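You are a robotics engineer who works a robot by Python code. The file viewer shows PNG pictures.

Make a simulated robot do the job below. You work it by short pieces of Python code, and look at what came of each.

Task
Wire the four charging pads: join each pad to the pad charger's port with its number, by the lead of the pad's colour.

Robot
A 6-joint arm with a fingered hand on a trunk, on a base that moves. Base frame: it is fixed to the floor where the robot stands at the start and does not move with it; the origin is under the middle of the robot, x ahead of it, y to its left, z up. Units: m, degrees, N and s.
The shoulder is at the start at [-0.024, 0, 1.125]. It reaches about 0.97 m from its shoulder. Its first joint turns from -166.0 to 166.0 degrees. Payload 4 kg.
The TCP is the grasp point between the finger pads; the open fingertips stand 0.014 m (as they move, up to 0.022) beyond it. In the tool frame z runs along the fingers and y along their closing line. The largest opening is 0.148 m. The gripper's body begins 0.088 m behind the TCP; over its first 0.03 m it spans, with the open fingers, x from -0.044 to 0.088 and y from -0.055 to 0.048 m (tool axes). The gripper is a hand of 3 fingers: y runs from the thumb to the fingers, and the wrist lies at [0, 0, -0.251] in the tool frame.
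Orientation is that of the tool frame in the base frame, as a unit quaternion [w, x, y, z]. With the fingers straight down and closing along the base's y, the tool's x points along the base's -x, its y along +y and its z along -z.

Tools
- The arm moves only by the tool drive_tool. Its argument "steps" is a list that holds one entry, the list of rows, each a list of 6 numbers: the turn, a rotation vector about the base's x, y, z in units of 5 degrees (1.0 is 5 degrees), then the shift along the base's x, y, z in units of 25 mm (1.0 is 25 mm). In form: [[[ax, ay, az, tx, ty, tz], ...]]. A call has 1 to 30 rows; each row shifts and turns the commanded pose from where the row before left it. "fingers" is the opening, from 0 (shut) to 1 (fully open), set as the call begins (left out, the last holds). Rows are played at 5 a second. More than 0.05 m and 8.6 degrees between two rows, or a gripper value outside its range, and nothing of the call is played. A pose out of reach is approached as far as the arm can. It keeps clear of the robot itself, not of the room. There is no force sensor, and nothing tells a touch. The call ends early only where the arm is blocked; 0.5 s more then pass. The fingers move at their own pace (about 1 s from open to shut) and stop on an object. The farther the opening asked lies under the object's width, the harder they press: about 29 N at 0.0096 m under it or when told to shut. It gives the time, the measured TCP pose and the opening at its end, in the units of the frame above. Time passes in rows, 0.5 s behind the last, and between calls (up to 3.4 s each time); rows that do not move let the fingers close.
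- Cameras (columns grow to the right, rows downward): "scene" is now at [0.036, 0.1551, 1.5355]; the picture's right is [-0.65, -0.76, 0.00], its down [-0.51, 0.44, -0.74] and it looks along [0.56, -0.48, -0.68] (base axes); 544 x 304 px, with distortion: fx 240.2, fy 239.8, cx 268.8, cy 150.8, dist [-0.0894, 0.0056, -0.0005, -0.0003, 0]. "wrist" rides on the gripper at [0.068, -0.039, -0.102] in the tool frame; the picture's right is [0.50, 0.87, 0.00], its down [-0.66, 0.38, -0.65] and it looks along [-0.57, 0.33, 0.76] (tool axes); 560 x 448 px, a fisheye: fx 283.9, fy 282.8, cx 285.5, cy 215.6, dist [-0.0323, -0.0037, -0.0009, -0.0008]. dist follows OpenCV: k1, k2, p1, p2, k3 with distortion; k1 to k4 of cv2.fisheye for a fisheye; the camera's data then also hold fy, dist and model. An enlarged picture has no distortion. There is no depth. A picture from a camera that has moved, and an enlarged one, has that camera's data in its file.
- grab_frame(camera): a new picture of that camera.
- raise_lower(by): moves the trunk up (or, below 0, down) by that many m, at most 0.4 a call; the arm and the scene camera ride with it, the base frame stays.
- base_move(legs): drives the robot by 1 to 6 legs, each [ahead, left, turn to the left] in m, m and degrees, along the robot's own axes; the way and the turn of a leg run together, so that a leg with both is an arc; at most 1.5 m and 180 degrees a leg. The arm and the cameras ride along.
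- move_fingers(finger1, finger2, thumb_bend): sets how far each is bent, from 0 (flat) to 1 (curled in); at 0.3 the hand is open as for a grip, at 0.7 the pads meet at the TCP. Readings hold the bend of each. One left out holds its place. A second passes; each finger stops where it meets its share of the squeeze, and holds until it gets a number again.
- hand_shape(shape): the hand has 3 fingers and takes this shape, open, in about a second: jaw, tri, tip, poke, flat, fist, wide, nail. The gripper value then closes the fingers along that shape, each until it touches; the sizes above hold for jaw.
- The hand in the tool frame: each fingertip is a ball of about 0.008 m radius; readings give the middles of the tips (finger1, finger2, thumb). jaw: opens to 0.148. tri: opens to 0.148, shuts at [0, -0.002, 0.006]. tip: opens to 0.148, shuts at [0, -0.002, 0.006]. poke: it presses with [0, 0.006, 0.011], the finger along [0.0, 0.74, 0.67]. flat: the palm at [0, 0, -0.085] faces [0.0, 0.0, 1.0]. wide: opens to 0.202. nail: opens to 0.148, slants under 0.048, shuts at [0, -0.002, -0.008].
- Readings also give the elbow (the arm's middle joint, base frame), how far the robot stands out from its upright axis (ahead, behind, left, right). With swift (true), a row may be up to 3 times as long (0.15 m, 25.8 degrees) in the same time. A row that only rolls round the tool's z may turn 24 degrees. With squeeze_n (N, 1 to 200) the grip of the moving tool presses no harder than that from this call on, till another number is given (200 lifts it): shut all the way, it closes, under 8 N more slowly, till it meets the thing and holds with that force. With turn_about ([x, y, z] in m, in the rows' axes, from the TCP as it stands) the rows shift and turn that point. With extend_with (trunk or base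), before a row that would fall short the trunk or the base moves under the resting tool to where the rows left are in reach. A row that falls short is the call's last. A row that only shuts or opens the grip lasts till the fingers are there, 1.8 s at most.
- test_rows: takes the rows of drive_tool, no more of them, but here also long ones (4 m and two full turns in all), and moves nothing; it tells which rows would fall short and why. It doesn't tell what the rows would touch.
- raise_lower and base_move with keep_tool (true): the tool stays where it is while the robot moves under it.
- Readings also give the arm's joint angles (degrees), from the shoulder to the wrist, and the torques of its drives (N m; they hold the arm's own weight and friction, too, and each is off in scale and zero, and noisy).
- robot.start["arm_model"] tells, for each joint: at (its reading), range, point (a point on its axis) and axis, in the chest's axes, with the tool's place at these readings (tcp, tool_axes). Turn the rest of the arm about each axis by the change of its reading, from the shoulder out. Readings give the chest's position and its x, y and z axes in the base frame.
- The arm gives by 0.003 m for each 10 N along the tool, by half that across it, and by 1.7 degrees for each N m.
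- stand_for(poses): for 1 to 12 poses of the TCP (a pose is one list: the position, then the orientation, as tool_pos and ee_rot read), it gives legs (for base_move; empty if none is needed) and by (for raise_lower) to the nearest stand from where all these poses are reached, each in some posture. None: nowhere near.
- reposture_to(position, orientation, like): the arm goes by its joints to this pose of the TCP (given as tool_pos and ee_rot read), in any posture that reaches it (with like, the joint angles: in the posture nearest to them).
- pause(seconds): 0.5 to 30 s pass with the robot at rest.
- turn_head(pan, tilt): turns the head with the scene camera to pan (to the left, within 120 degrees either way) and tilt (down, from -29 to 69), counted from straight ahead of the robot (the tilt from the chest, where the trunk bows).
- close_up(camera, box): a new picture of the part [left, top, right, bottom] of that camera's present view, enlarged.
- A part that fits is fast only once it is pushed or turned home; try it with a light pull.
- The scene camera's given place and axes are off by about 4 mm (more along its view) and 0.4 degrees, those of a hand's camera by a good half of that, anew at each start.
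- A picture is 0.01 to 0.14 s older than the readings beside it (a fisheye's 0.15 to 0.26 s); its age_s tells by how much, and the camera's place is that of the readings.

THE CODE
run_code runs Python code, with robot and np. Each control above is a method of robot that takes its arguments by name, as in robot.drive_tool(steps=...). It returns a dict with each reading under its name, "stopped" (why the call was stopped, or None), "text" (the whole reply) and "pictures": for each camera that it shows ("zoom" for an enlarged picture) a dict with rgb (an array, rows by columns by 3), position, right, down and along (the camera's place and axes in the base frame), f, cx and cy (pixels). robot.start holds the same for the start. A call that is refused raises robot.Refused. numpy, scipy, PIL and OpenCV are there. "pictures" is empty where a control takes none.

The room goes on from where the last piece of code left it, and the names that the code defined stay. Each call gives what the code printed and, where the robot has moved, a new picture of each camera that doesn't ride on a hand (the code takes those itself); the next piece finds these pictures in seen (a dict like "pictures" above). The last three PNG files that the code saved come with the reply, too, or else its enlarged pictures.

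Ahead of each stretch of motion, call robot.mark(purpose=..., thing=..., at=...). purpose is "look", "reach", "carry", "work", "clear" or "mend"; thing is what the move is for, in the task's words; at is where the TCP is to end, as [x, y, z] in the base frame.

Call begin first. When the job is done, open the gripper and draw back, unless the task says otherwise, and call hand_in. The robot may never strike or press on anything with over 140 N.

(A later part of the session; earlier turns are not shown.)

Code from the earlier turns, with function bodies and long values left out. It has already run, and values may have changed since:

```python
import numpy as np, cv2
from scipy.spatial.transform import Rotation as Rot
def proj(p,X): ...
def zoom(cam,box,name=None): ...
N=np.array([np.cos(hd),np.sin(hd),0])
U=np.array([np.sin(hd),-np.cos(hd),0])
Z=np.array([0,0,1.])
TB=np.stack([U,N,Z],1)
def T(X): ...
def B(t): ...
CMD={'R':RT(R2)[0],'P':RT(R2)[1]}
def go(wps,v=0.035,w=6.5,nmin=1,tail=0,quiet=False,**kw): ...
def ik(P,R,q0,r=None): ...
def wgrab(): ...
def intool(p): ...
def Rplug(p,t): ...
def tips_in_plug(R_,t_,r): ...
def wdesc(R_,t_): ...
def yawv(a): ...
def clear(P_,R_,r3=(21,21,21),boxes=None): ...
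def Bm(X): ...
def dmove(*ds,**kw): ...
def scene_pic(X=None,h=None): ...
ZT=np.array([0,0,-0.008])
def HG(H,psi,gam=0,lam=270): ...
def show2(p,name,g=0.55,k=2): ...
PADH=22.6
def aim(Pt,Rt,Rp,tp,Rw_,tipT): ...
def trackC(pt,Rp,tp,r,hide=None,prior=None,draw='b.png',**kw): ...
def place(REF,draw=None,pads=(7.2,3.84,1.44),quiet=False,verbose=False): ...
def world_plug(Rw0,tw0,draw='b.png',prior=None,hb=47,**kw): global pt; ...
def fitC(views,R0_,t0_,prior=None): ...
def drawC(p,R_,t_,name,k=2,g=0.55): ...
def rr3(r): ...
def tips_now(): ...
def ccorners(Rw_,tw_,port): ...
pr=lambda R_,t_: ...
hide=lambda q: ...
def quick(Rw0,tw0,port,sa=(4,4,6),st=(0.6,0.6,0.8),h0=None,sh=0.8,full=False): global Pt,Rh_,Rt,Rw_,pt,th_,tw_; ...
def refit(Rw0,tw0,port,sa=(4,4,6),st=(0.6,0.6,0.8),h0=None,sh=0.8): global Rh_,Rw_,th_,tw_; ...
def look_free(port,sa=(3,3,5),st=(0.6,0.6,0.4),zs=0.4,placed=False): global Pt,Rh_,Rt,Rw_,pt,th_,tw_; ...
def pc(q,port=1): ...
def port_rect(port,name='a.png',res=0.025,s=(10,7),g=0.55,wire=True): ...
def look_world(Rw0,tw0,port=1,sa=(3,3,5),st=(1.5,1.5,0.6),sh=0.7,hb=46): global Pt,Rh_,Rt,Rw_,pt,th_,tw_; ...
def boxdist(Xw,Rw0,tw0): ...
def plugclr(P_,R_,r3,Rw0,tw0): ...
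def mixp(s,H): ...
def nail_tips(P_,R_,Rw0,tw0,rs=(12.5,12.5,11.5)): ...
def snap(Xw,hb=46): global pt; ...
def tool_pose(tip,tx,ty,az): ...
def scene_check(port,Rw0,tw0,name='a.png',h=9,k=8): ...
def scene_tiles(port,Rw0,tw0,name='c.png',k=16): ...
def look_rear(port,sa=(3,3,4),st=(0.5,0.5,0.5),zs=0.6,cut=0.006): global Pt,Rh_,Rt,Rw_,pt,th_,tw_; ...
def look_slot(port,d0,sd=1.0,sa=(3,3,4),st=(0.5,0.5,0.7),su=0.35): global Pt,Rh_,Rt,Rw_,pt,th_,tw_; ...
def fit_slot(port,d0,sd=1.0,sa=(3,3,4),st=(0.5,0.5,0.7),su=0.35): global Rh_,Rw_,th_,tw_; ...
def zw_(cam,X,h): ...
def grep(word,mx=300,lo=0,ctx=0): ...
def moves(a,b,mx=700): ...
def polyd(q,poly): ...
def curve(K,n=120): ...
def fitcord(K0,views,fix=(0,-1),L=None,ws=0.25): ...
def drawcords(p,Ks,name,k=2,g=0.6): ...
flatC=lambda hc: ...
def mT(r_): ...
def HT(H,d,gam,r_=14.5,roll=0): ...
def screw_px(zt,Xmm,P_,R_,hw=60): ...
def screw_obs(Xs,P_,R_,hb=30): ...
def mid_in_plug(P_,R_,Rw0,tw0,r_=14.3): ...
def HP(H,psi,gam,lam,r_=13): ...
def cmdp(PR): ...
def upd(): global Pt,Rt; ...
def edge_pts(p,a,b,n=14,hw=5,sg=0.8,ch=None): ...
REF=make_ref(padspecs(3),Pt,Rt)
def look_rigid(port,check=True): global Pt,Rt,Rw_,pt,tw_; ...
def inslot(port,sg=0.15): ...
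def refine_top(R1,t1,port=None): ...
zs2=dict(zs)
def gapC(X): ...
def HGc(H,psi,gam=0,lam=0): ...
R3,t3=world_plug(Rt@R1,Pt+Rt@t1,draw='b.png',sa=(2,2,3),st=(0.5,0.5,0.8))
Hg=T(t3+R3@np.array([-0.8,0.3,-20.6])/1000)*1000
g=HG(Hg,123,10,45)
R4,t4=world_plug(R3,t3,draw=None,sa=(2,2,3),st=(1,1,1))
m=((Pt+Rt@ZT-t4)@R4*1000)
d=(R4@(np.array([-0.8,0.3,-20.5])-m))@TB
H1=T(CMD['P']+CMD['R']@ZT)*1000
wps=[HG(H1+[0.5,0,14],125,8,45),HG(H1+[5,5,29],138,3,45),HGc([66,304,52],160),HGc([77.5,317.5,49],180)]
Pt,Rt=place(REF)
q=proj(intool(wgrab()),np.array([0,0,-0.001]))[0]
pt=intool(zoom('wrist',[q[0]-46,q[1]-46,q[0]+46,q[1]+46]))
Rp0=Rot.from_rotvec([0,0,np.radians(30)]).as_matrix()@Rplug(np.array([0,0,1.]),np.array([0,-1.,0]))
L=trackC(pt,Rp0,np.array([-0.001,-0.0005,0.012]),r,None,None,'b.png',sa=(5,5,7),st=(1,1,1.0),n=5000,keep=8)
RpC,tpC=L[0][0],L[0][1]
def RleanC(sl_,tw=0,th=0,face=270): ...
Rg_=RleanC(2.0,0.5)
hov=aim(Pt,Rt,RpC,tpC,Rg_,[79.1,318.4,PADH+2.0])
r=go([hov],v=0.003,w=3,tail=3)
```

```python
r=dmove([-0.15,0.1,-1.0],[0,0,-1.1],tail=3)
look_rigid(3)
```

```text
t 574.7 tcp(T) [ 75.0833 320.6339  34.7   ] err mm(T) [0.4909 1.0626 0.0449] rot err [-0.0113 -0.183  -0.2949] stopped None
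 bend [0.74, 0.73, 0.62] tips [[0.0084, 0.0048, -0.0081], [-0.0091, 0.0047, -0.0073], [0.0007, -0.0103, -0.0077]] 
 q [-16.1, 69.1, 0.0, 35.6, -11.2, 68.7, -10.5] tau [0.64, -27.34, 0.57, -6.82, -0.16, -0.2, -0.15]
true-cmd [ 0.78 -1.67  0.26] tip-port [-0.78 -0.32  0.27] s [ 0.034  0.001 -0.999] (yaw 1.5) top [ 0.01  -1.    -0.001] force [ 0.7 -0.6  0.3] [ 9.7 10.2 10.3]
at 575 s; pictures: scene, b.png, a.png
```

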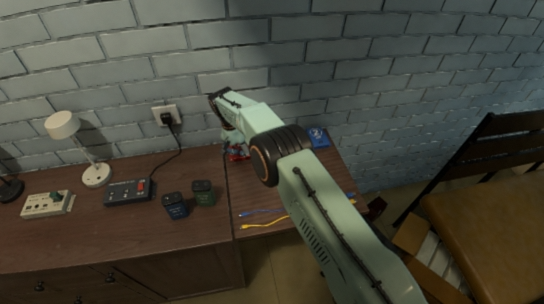

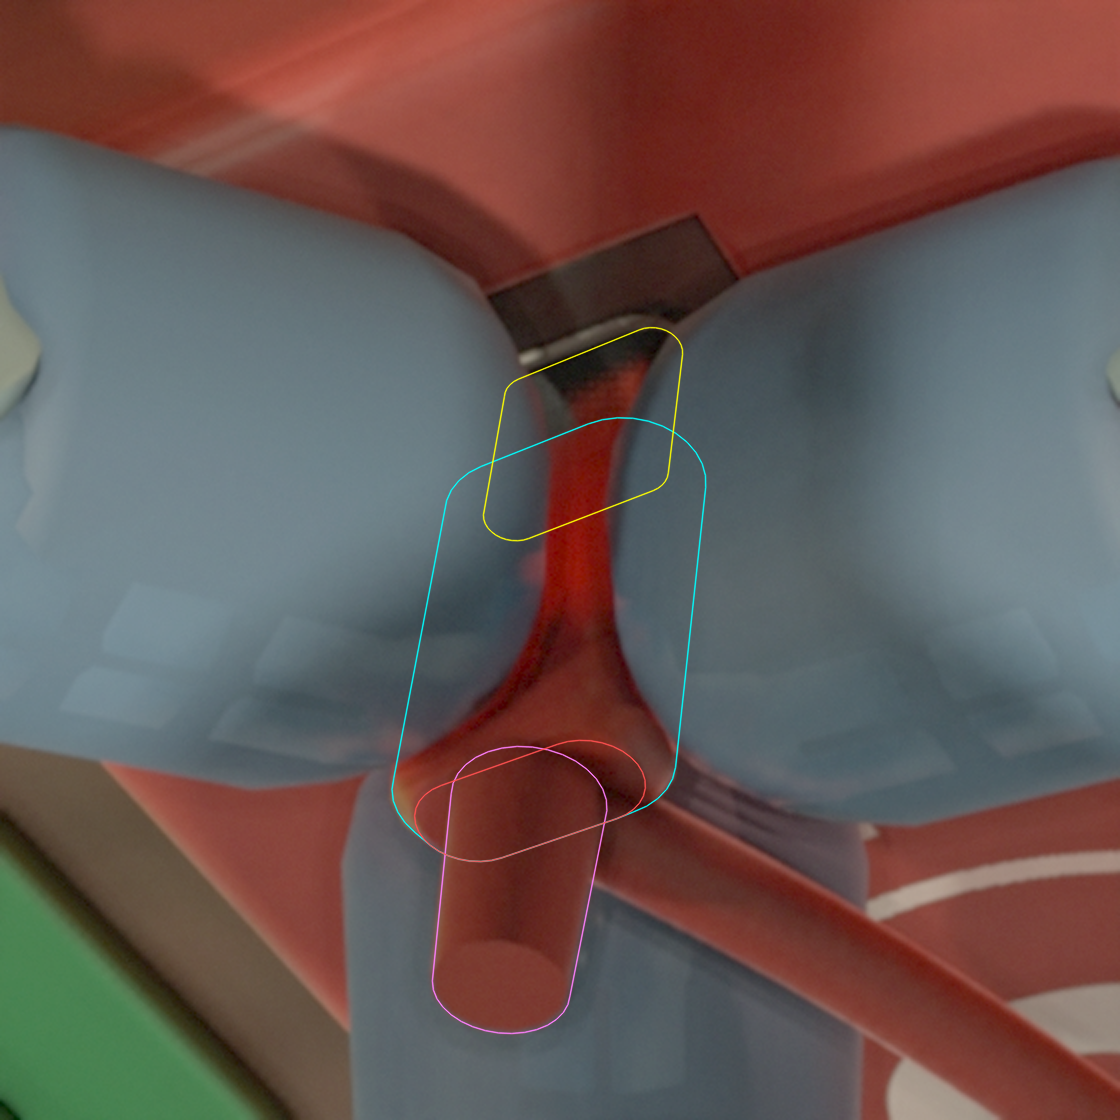

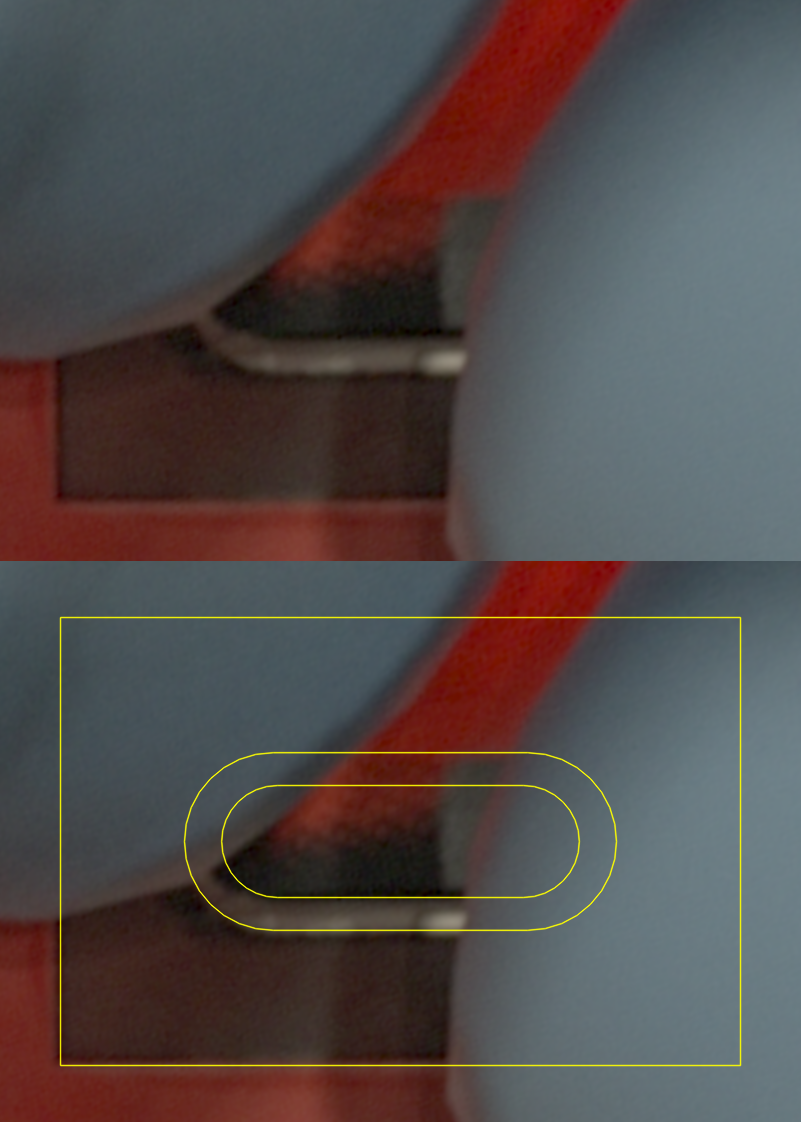

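```python
r=dmove([0.55,0.2,0],tail=3)
look_rigid(3)
```

```text
t 575.6 tcp(T) [ 76.2175 321.7127  34.6   ] err mm(T) [ 1.075   1.9414 -0.0551] rot err [-0.0113 -0.183  -0.2949] stopped None
 bend [0.74, 0.73, 0.62] tips [[0.0084, 0.0048, -0.0081], [-0.0091, 0.0047, -0.0073], [0.0007, -0.0103, -0.0077]] 
 q [-16.1, 68.9, 0.0, 36.0, -11.2, 68.5, -10.5] tau [1.13, -27.0, 0.41, -6.72, -0.15, -0.15, -0.07]
true-cmd [ 1.23 -1.9   0.17] tip-port [ 0.23 -0.35  0.19] s [ 0.034  0.001 -0.999] (yaw 1.3) top [ 0.01 -1.   -0.  ] force [ 0.8 -1.   0.6] [ 9.7 10.2 10.3]
at 576 s; pictures: scene, b.png, a.png
```

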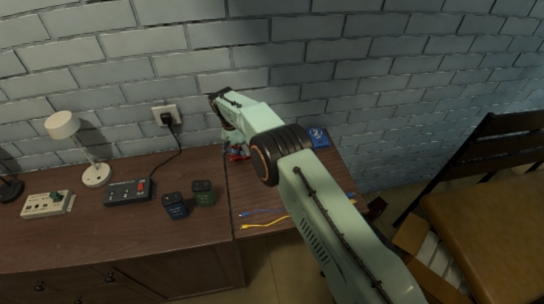

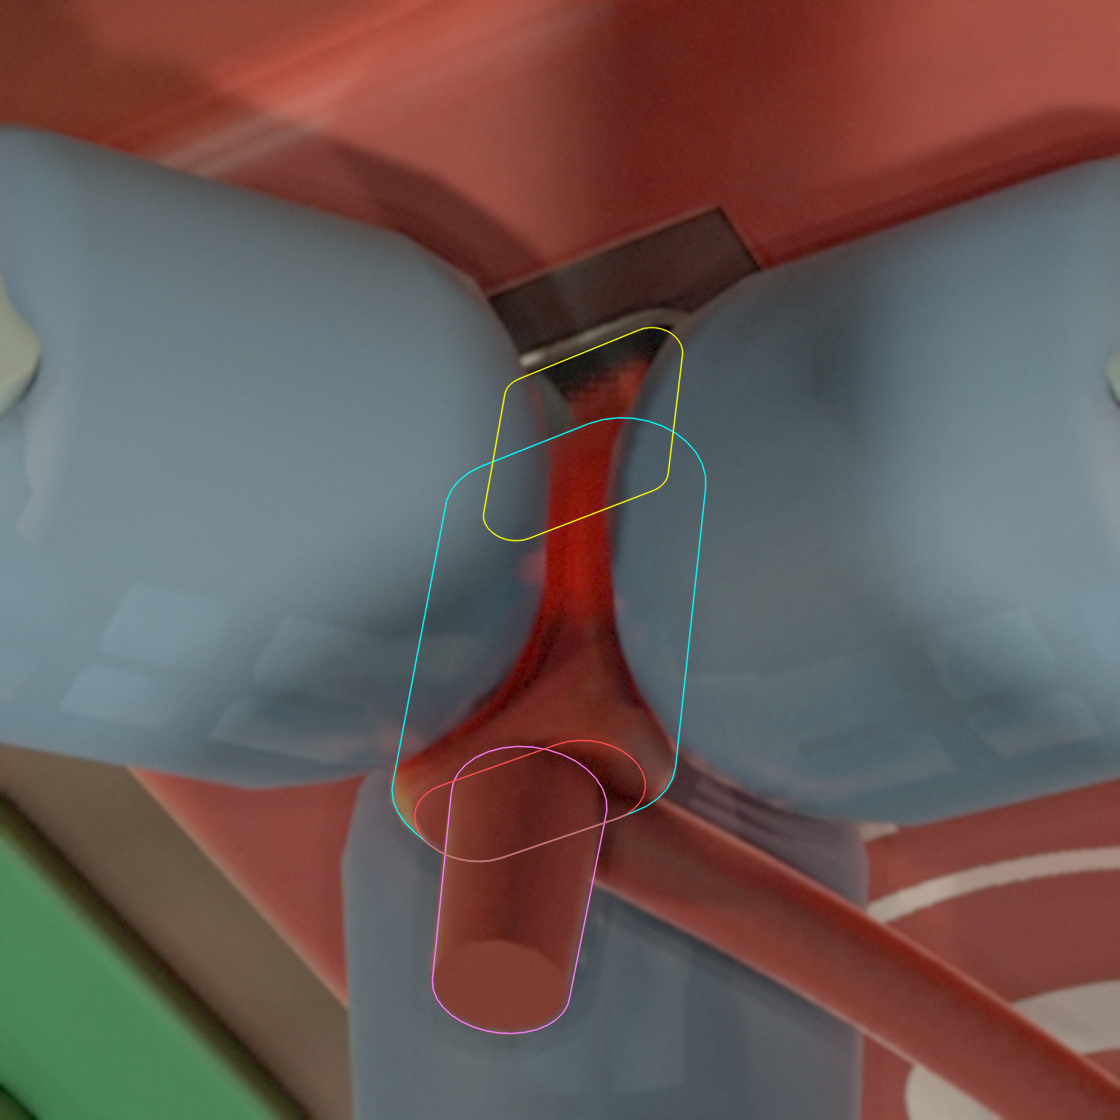

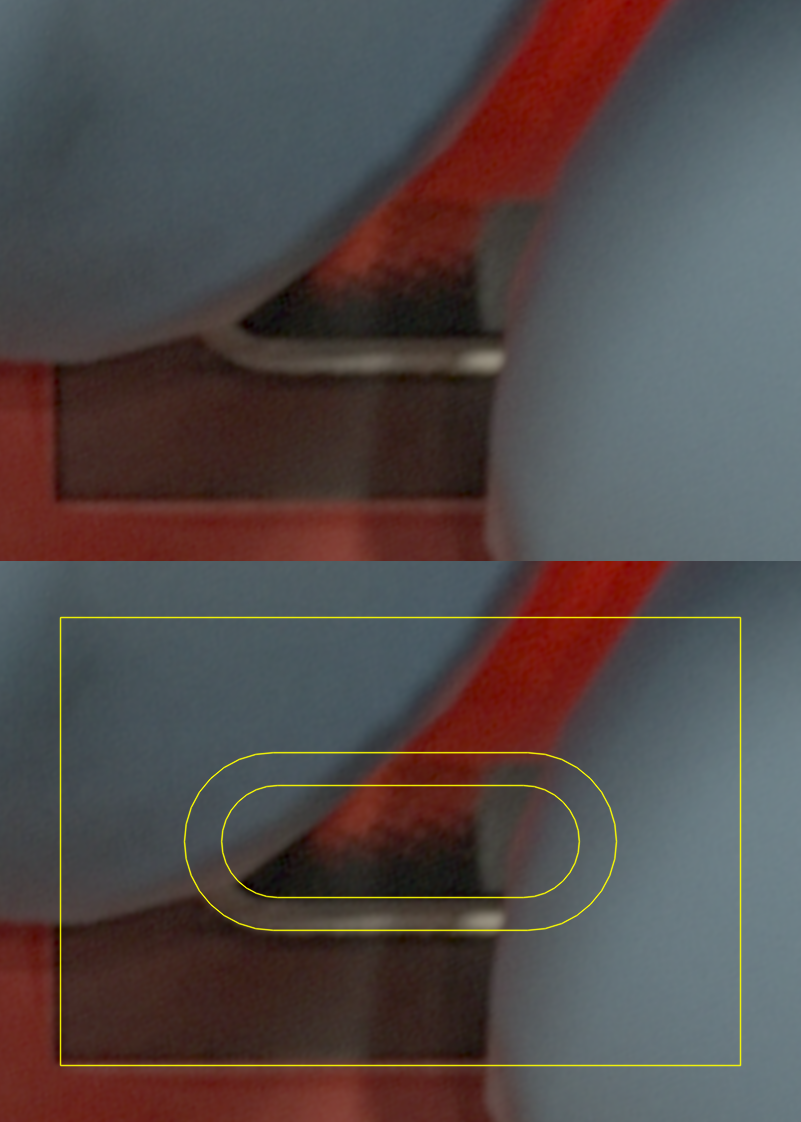

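```python
r=dmove([0,0.05,-0.8],[0,0,-1.2],[0,0,-1.6],[0,0,-1.7],[0,0.1,-1.7],tail=1)
look_rigid(3)
```

```text
t 577.0 tcp(T) [ 76.0159 319.9779  29.2   ] err mm(T) [0.8734 0.0566 1.5449] rot err [ 0.2019 -0.2655 -0.2815] stopped None
 bend [0.76, 0.76, 0.62] tips [[0.0049, 0.0021, -0.0096], [-0.0019, 0.0063, -0.0099], [-0.0007, -0.0086, -0.0088]] 
 q [-16.1, 69.9, 0.0, 34.9, -11.2, 68.6, -10.5] tau [0.83, -25.04, 0.22, -5.73, -0.11, -0.52, -0.13]
true-cmd [ 0.42 -1.21  0.41] tip-port [-0.58  0.54 -6.58] s [ 0.035  0.005 -0.999] (yaw 8.9) top [ 0.009 -1.    -0.005] force [ 1.8 -0.1  4.5] [5.3 6.6 8.6]
at 577 s; pictures: scene, b.png, a.png
```

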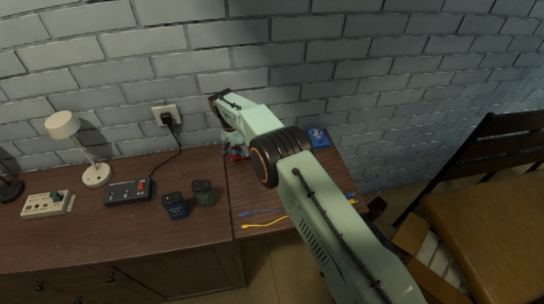

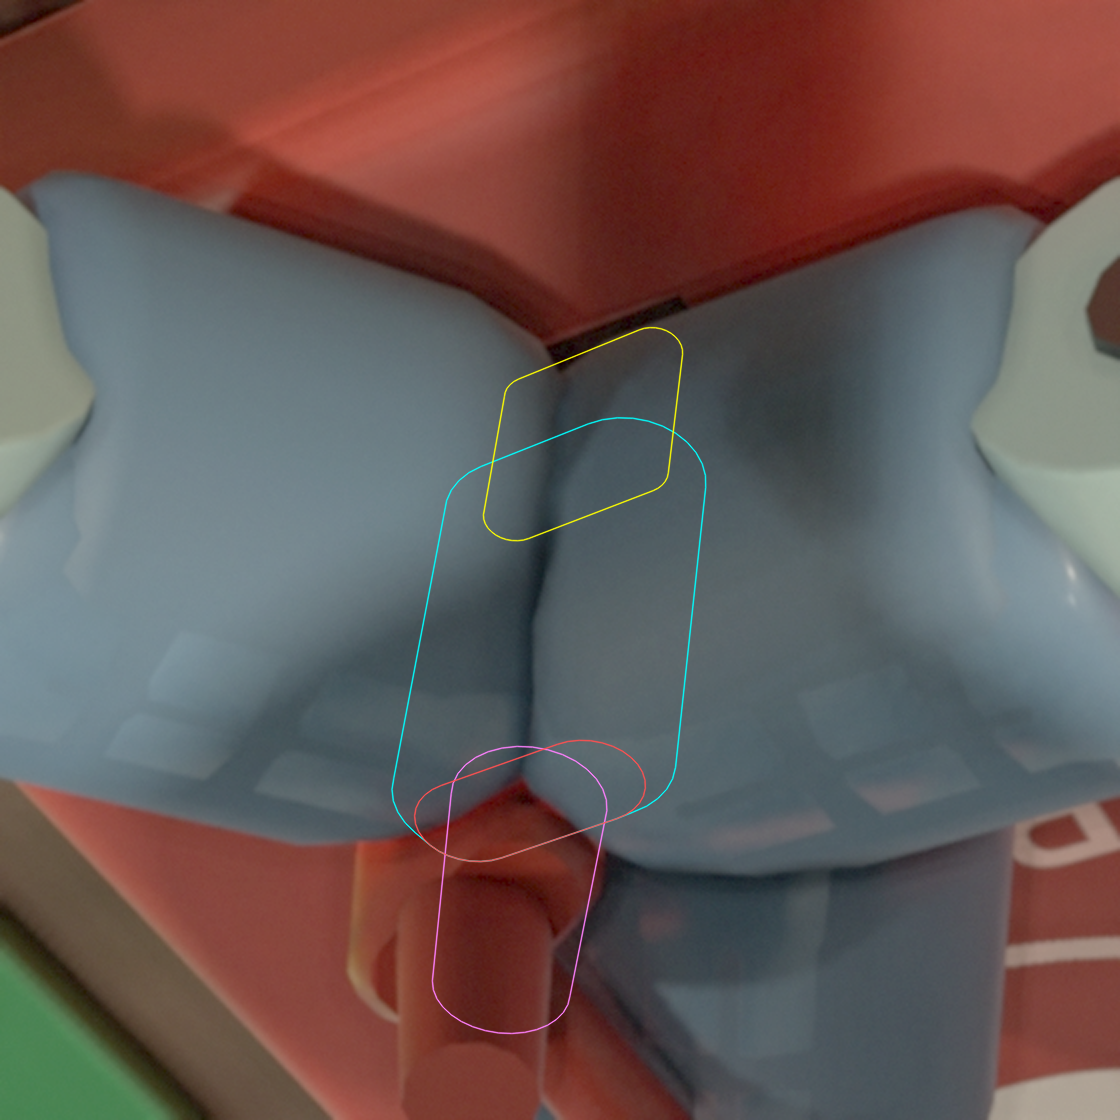

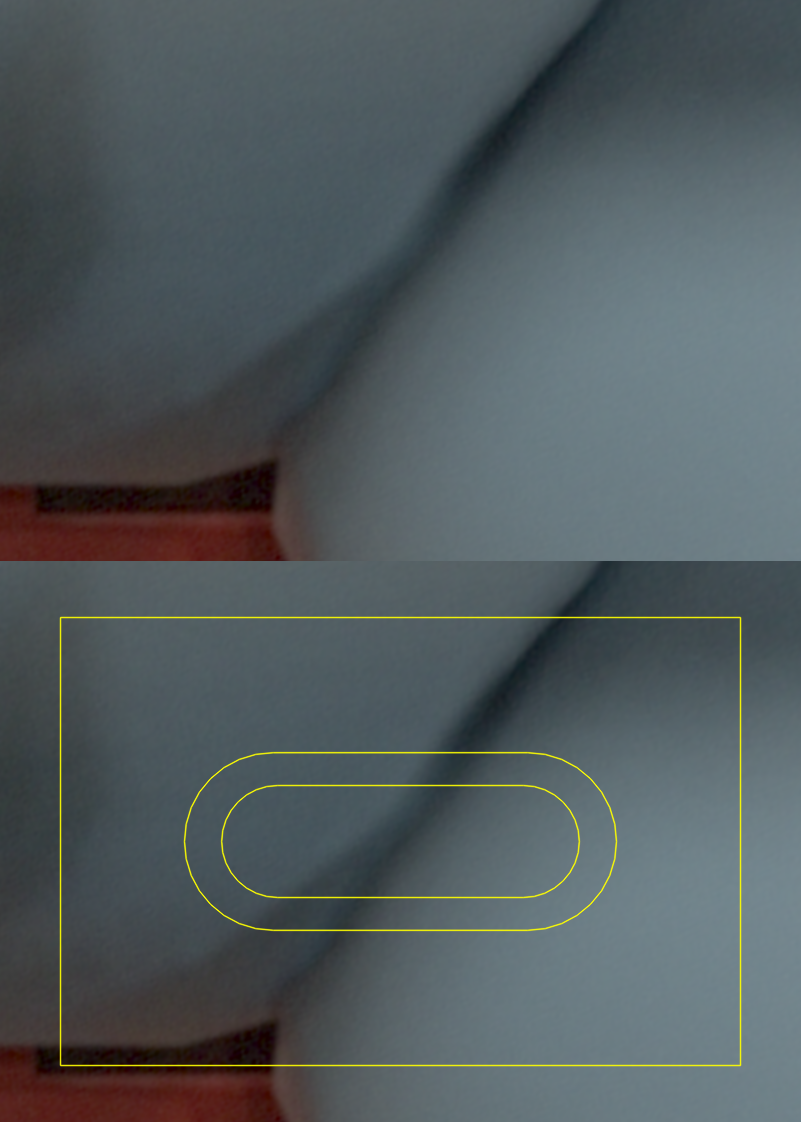

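```python
q=proj(intool(wgrab()),tpC-RpC[:,2]*0.028)[0]; pt=intool(zoom('wrist',[q[0]-46,q[1]-46,q[0]+46,q[1]+46])); show2(pt,'b.png',0.6,2)
zs=scene_pic(Bm([85,312,32])[0],10); zs['position']=zs2['position']; show2(zs,'a.png',0.6,2); show2(wgrab(),'c.png',0.7,2)
print((tips_now()*1000).round(1),(T(Pt+Rt@ZT)*1000).round(1)); print(r['text'])
```

```text
[[ 3.4  2.7 -9. ]
 [-3.6  7.6 -9.1]
 [-1.6 -8.4 -8.1]] [ 74.4 318.4  36. ]
t: 577.0
tool_pos: [0.8577, -0.2545, 0.8289]
ee_rot: [0.042, 0.618, 0.783, -0.06]
width: 0.0016
shape: nail
bend: [0.76, 0.76, 0.62]
fingertips: [[0.0049, 0.0021, -0.0096], [-0.0019, 0.0063, -0.0099], [-0.0007, -0.0086, -0.0088]]
joint angles: [-16.1, 69.9, 0.0, 34.9, -11.2, 68.6, -10.5]
joint torques: [0.83, -25.04, 0.22, -5.73, -0.11, -0.52, -0.13]
elbow: [0.5274, -0.2137, 1.1717]
joints allow a turn about the tool's z of: [180.0, -160.0]
trunk travel left (down, up): [-0.275, 0.042]
robot x, y, heading: [0.1769, -0.2108, -17.4]
stands out: [0.722, 0.278, 0.349, 0.26]
chest position: [0.1241, -0.1961, 1.1294]
chest axes: [[0.9471, -0.2928, -0.1317], [0.2954, 0.9554, 0.0001], [0.1258, -0.039, 0.9913]]
head pan, tilt: [-12.1, 48.1]
at 577 s; pictures: scene, b.png, a.png, c.png
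```

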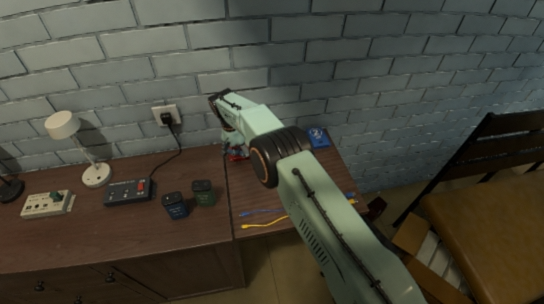

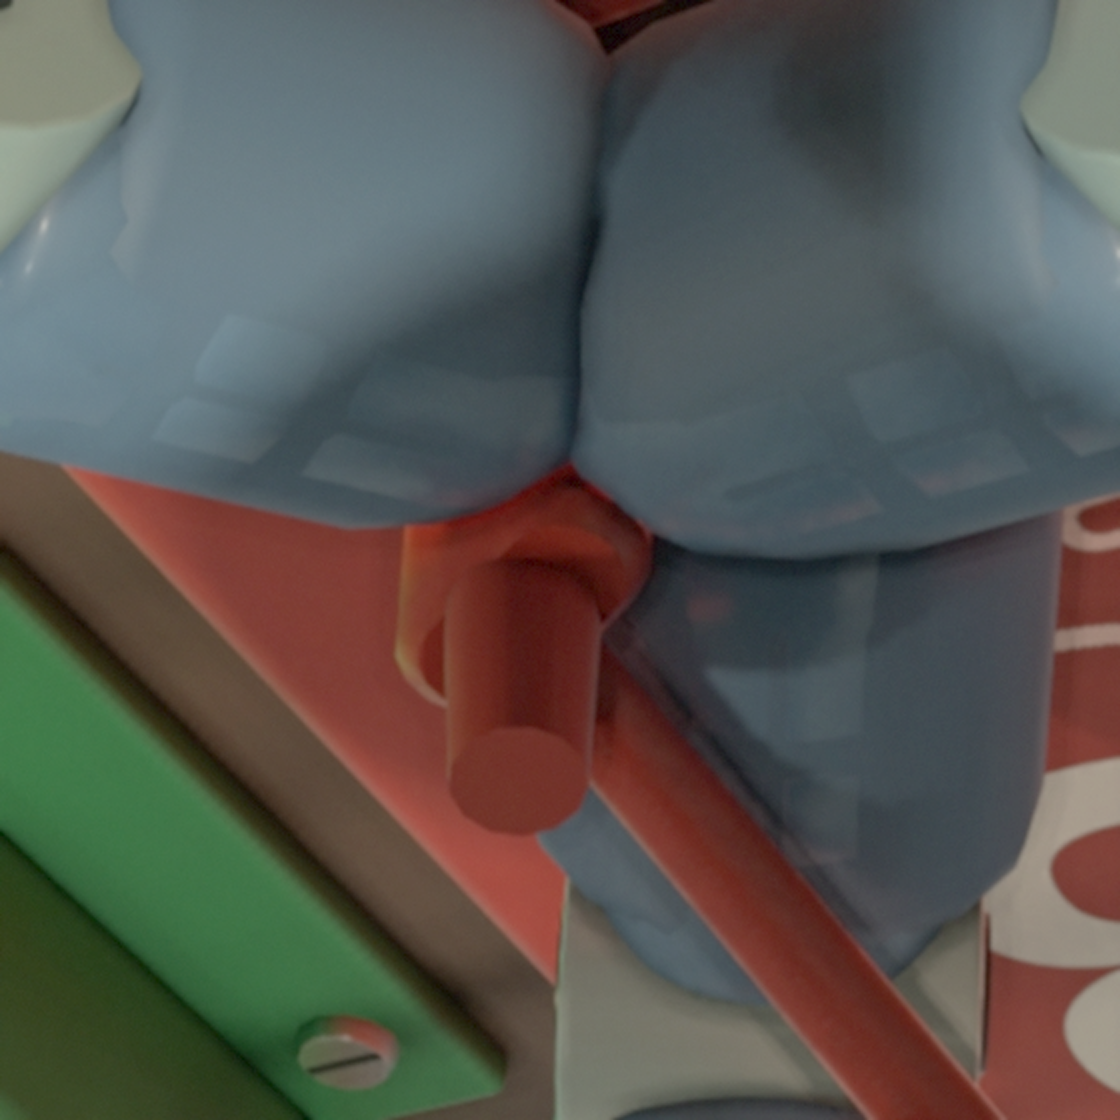

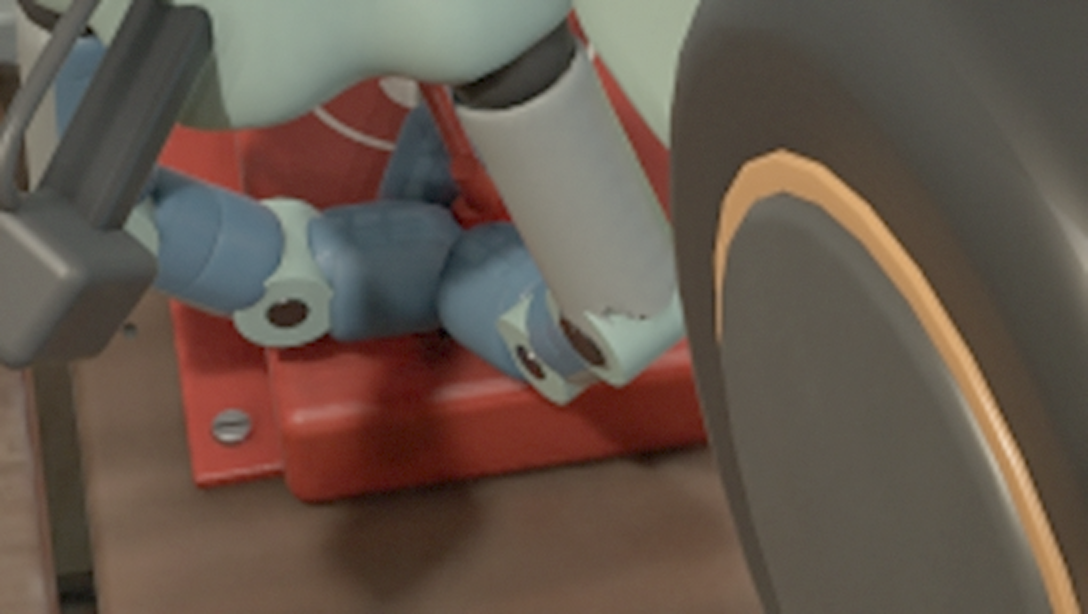

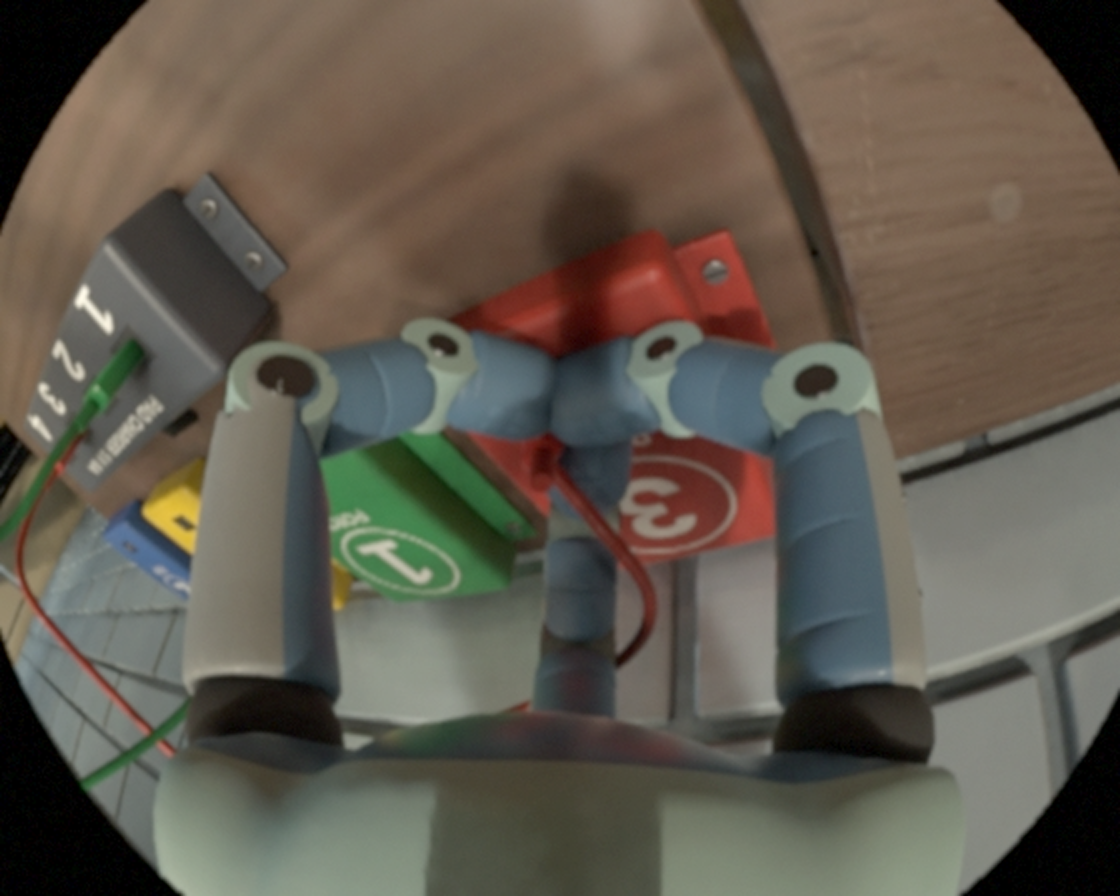

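```python
Pt=Pt+TB@np.array([0.55,0.3,0.7])/1000
obw={'body':[(403,530),(400,590),(397,650),(415,690),(445,706),(651,545),(645,580),(610,620)],'rel':[(447,620),(449,760),(600,620),(592,760)],'end':[(450,785),(480,738),(525,727),(575,745),(588,780),(565,820),(520,834),(475,822)]}
for tw0 in (0,30):
    R0=Rt.T@RleanC(3,tw0,5); t0=Rt.T@(Bm([82,321,22])[0]-Pt)
    R1,t1,s=fitC([(pt,obw,2.0)],R0,t0); print('free ',wdesc(Rt@R1,Pt+Rt@t1),s.sd.round(2),round(s.cost,1))
Rh_,th_=refine_top(R1,t1)
print('rear',(T(Pt+Rt@(th_-Rh_[:,2]*0.0245))*1000).round(2)); X=(tips_now()-th_)@Rh_*1000; print(X.round(1).tolist(),gapC(X))
drawC(zs,Rt@Rh_,Pt+Rt@th_,'a.png');
```

```text
free  tip [ 87.05 324.69  21.06] axis [ 0.232  0.121 -0.965] (yaw 27.6) top [ 0.356 -0.934 -0.032] [1.37 0.67 1.43 0.49 0.74 2.73] 1.2
free  tip [ 87.05 324.69  21.06] axis [ 0.232  0.121 -0.965] (yaw 27.6) top [ 0.356 -0.934 -0.032] [1.37 0.67 1.43 0.56 0.7  2.73] 1.2
tool tip [-10.19  -0.66   8.24] axis tilt x -7.28 y 1.98 normal az -80.7 
 tip [ 86.28 323.9   22.06] axis [ 0.231  0.128 -0.964] (yaw 29.0) top [ 0.371 -0.928 -0.034] [[-13.1, -1.3, -19.5], [-7.1, -6.5, -18.8], [-5.9, 8.4, -18.4]]
rear [ 80.61 320.76  45.69]
[[-11.8, -2.1, -18.7], [-5.7, -8.0, -17.7], [-5.2, 8.1, -17.5]] [-1.5 -2.4 -2.5]
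at 577 s; pictures: scene, b.png, a.png
```

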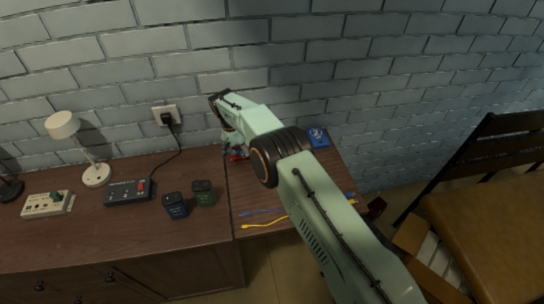

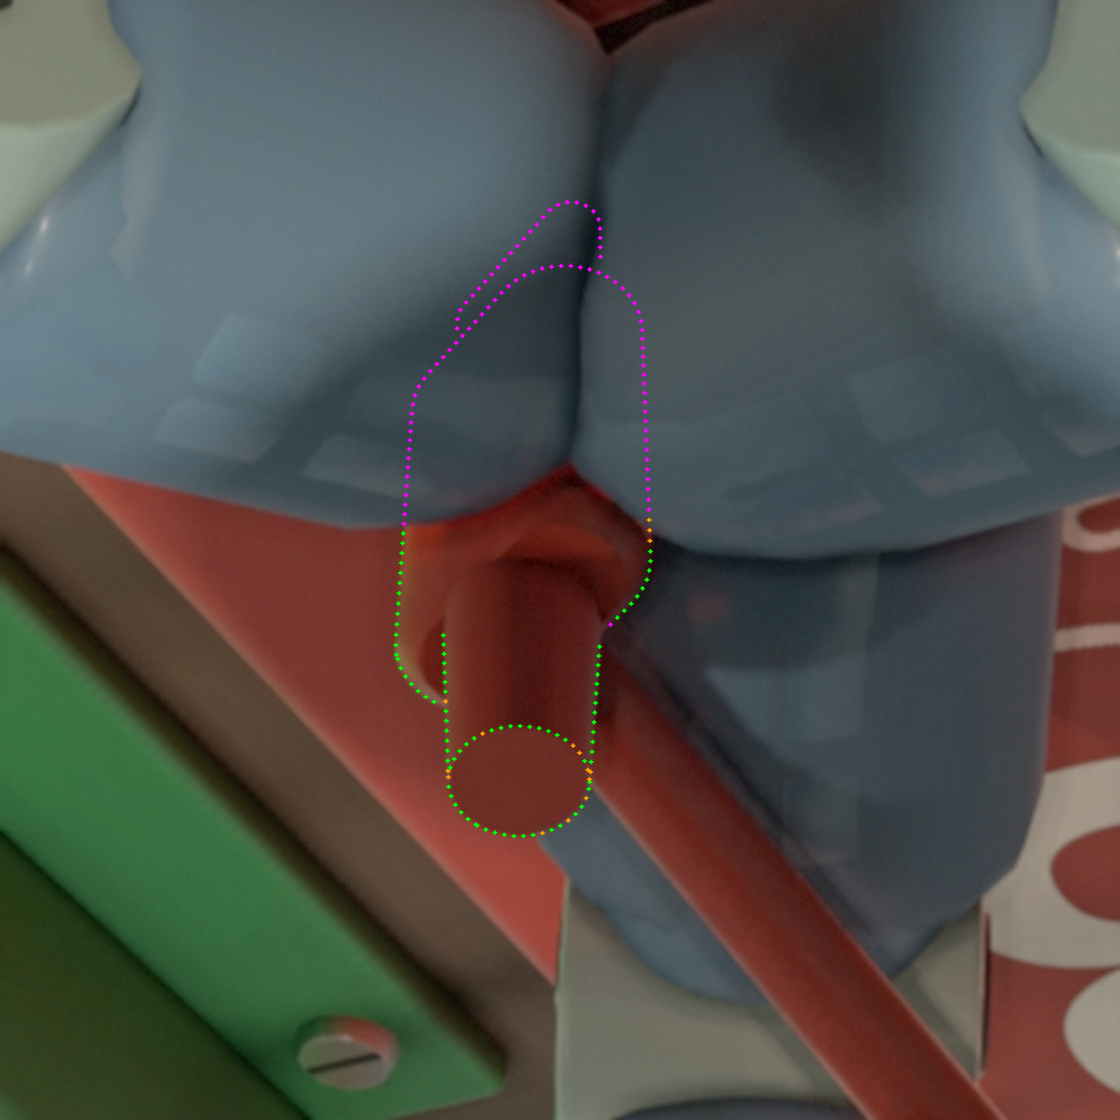

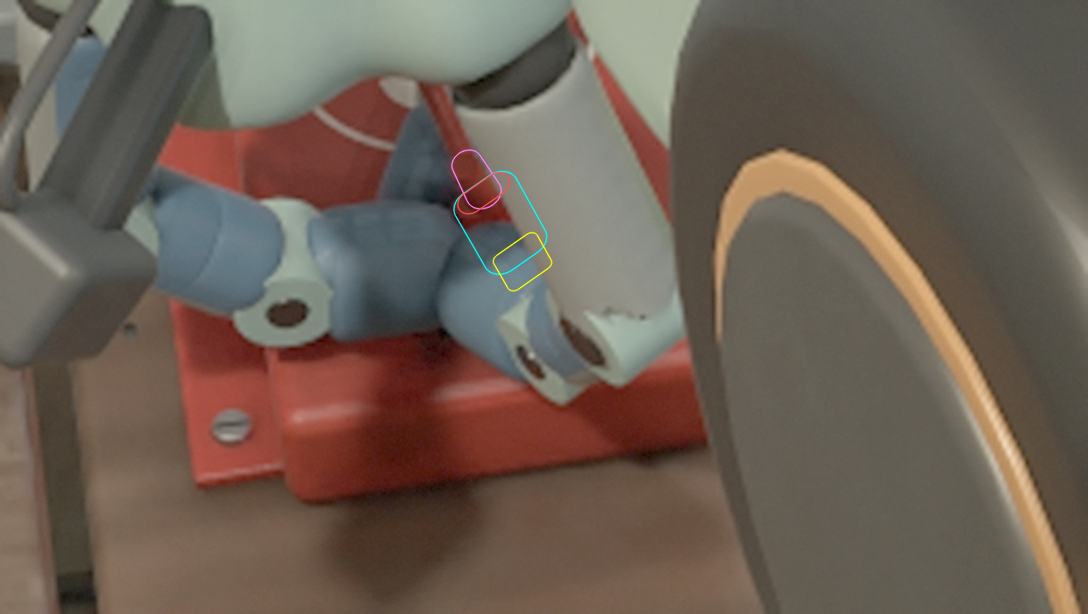

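```python
Rs0,ts0=Rt@Rh_,Pt+Rt@th_
OFFV=TB@np.array([1.25,-1.3,0.4])/1000
Hc=T(ts0-Rs0[:,2]*0.0178)*1000+[-0.8,-0.4,0]; print(Hc.round(1))
g=(Bm(Hc)[0]-CMD['R']@ZT-OFFV,CMD['R']); d=(g[0]-CMD['P'])@TB*1000; print(d.round(1))
robot.mark(purpose='mend',thing="red lead's small plug, skidded on the pad: take it again",at=[float(x) for x in g[0]])
r=dmove(d*[0.25,0.25,0.5],d*[0.45,0.45,0.35],d*[0.3,0.3,0.15],tail=3,fingers=0.083,squeeze_n=200); TAU0=r['joint torques']
Pt,Rt=place(REF)
q=proj(intool(wgrab()),np.array([0,0,-0.004]))[0]; pt=intool(zoom('wrist',[q[0]-46,q[1]-46,q[0]+46,q[1]+46])); show2(pt,'b.png',0.6,2); show2(wgrab(),'c.png',0.7,2)
```

```text
[ 81.4 321.2  39.2]
[6.1 2.9 3.3]
t 578.3 tcp(T) [ 82.1466 323.5254  29.6   ] err mm(T) [ 0.9372  0.7521 -1.3102] rot err [ 0.0953 -0.2242 -0.2882] stopped None
 bend [0.72, 0.72, 0.6] tips [[0.0122, 0.0067, -0.0075], [-0.0129, 0.0064, -0.0084], [0.0002, -0.0142, -0.0081]] 
 q [-15.5, 70.3, 0.0, 33.9, -11.1, 69.1, -11.3] tau [0.28, -27.88, 0.27, -6.9, -0.15, -0.23, 0.01]
place: true-read [ 0.03 -1.99  0.03] true-cmd [ 0.96 -1.24 -1.28] rot [-0.04 -0.05  0.05] sd [0.11 0.2  0.29]
    [('port', 0.82, [0.01, -0.0]), ('screw', 0.98, [-0.01, 0.05]), ('flange', 0.98, [-0.01, -0.03])]
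at 578 s; pictures: scene, b.png, c.png
```

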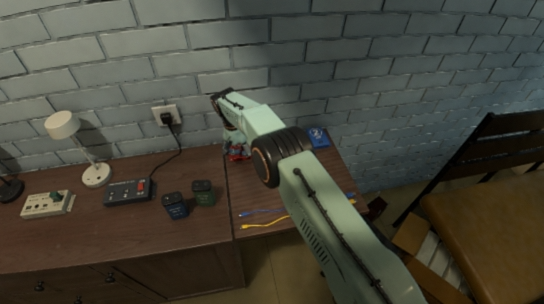

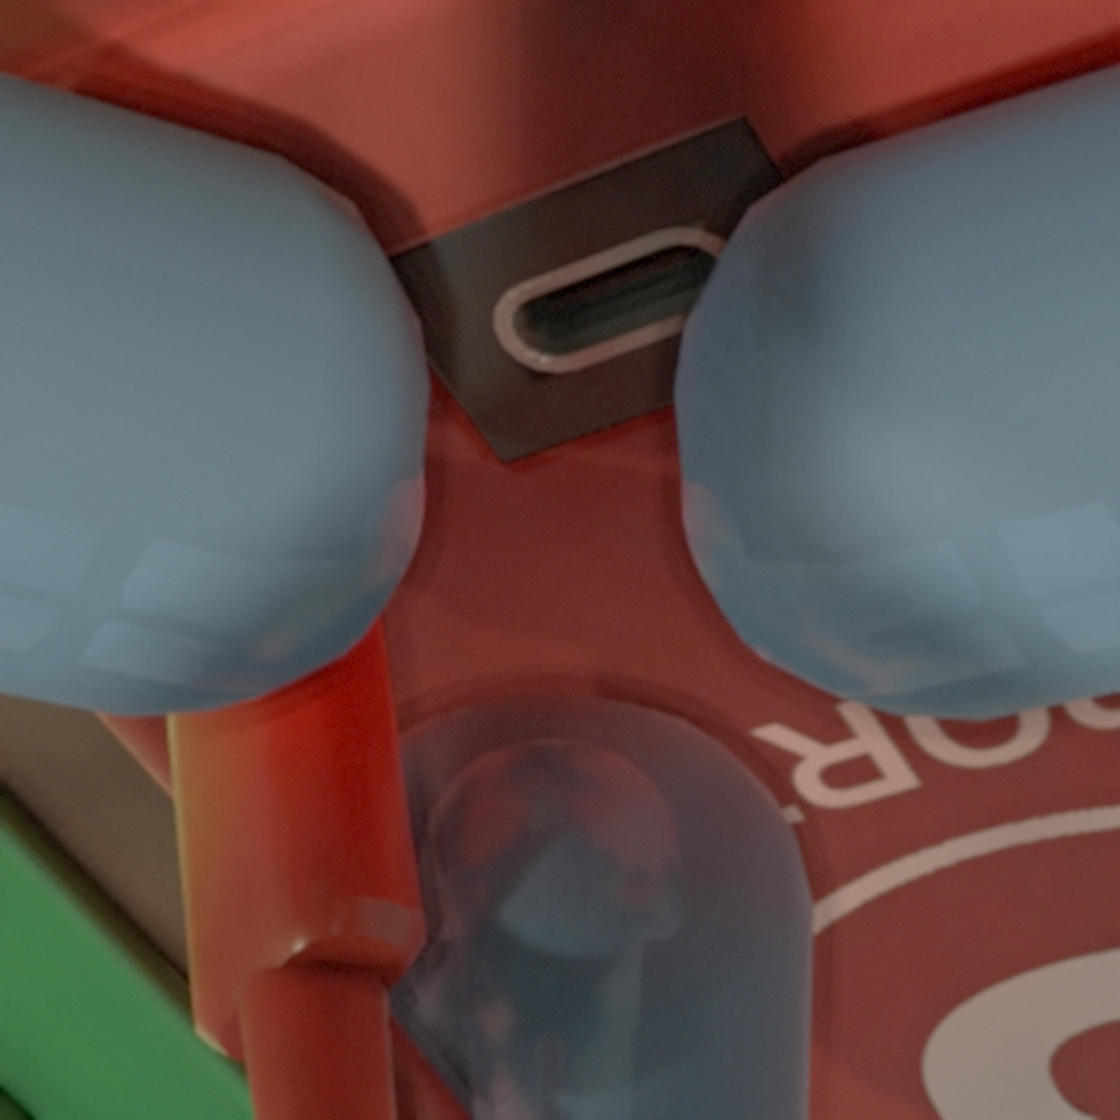

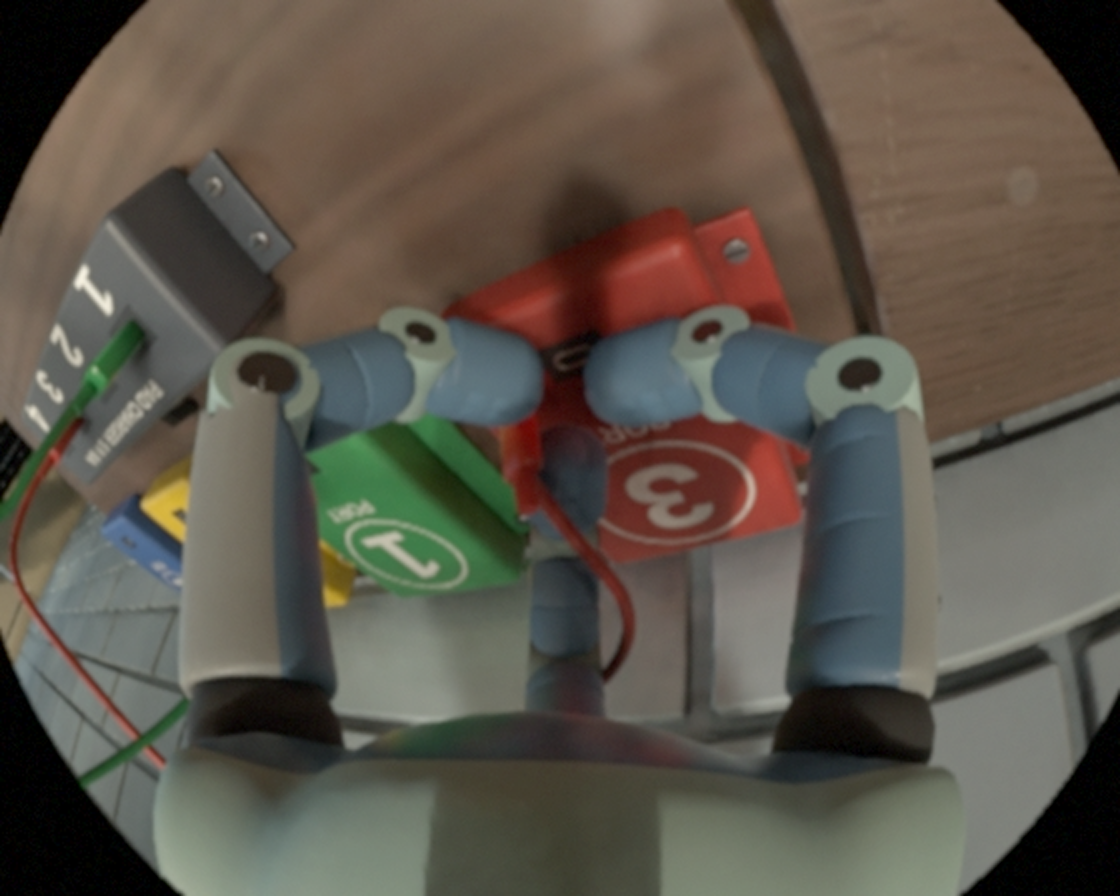

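```python
pt=intool(zoom('wrist',[222,178,314,270])); show2(pt,'a.png',0.6,2)
zs=scene_pic(Bm([95,315,35])[0],10); zs['position']=zs2['position']; show2(zs,'c.png',0.6,2)
```

```text
at 578 s; pictures: a.png, c.png
```

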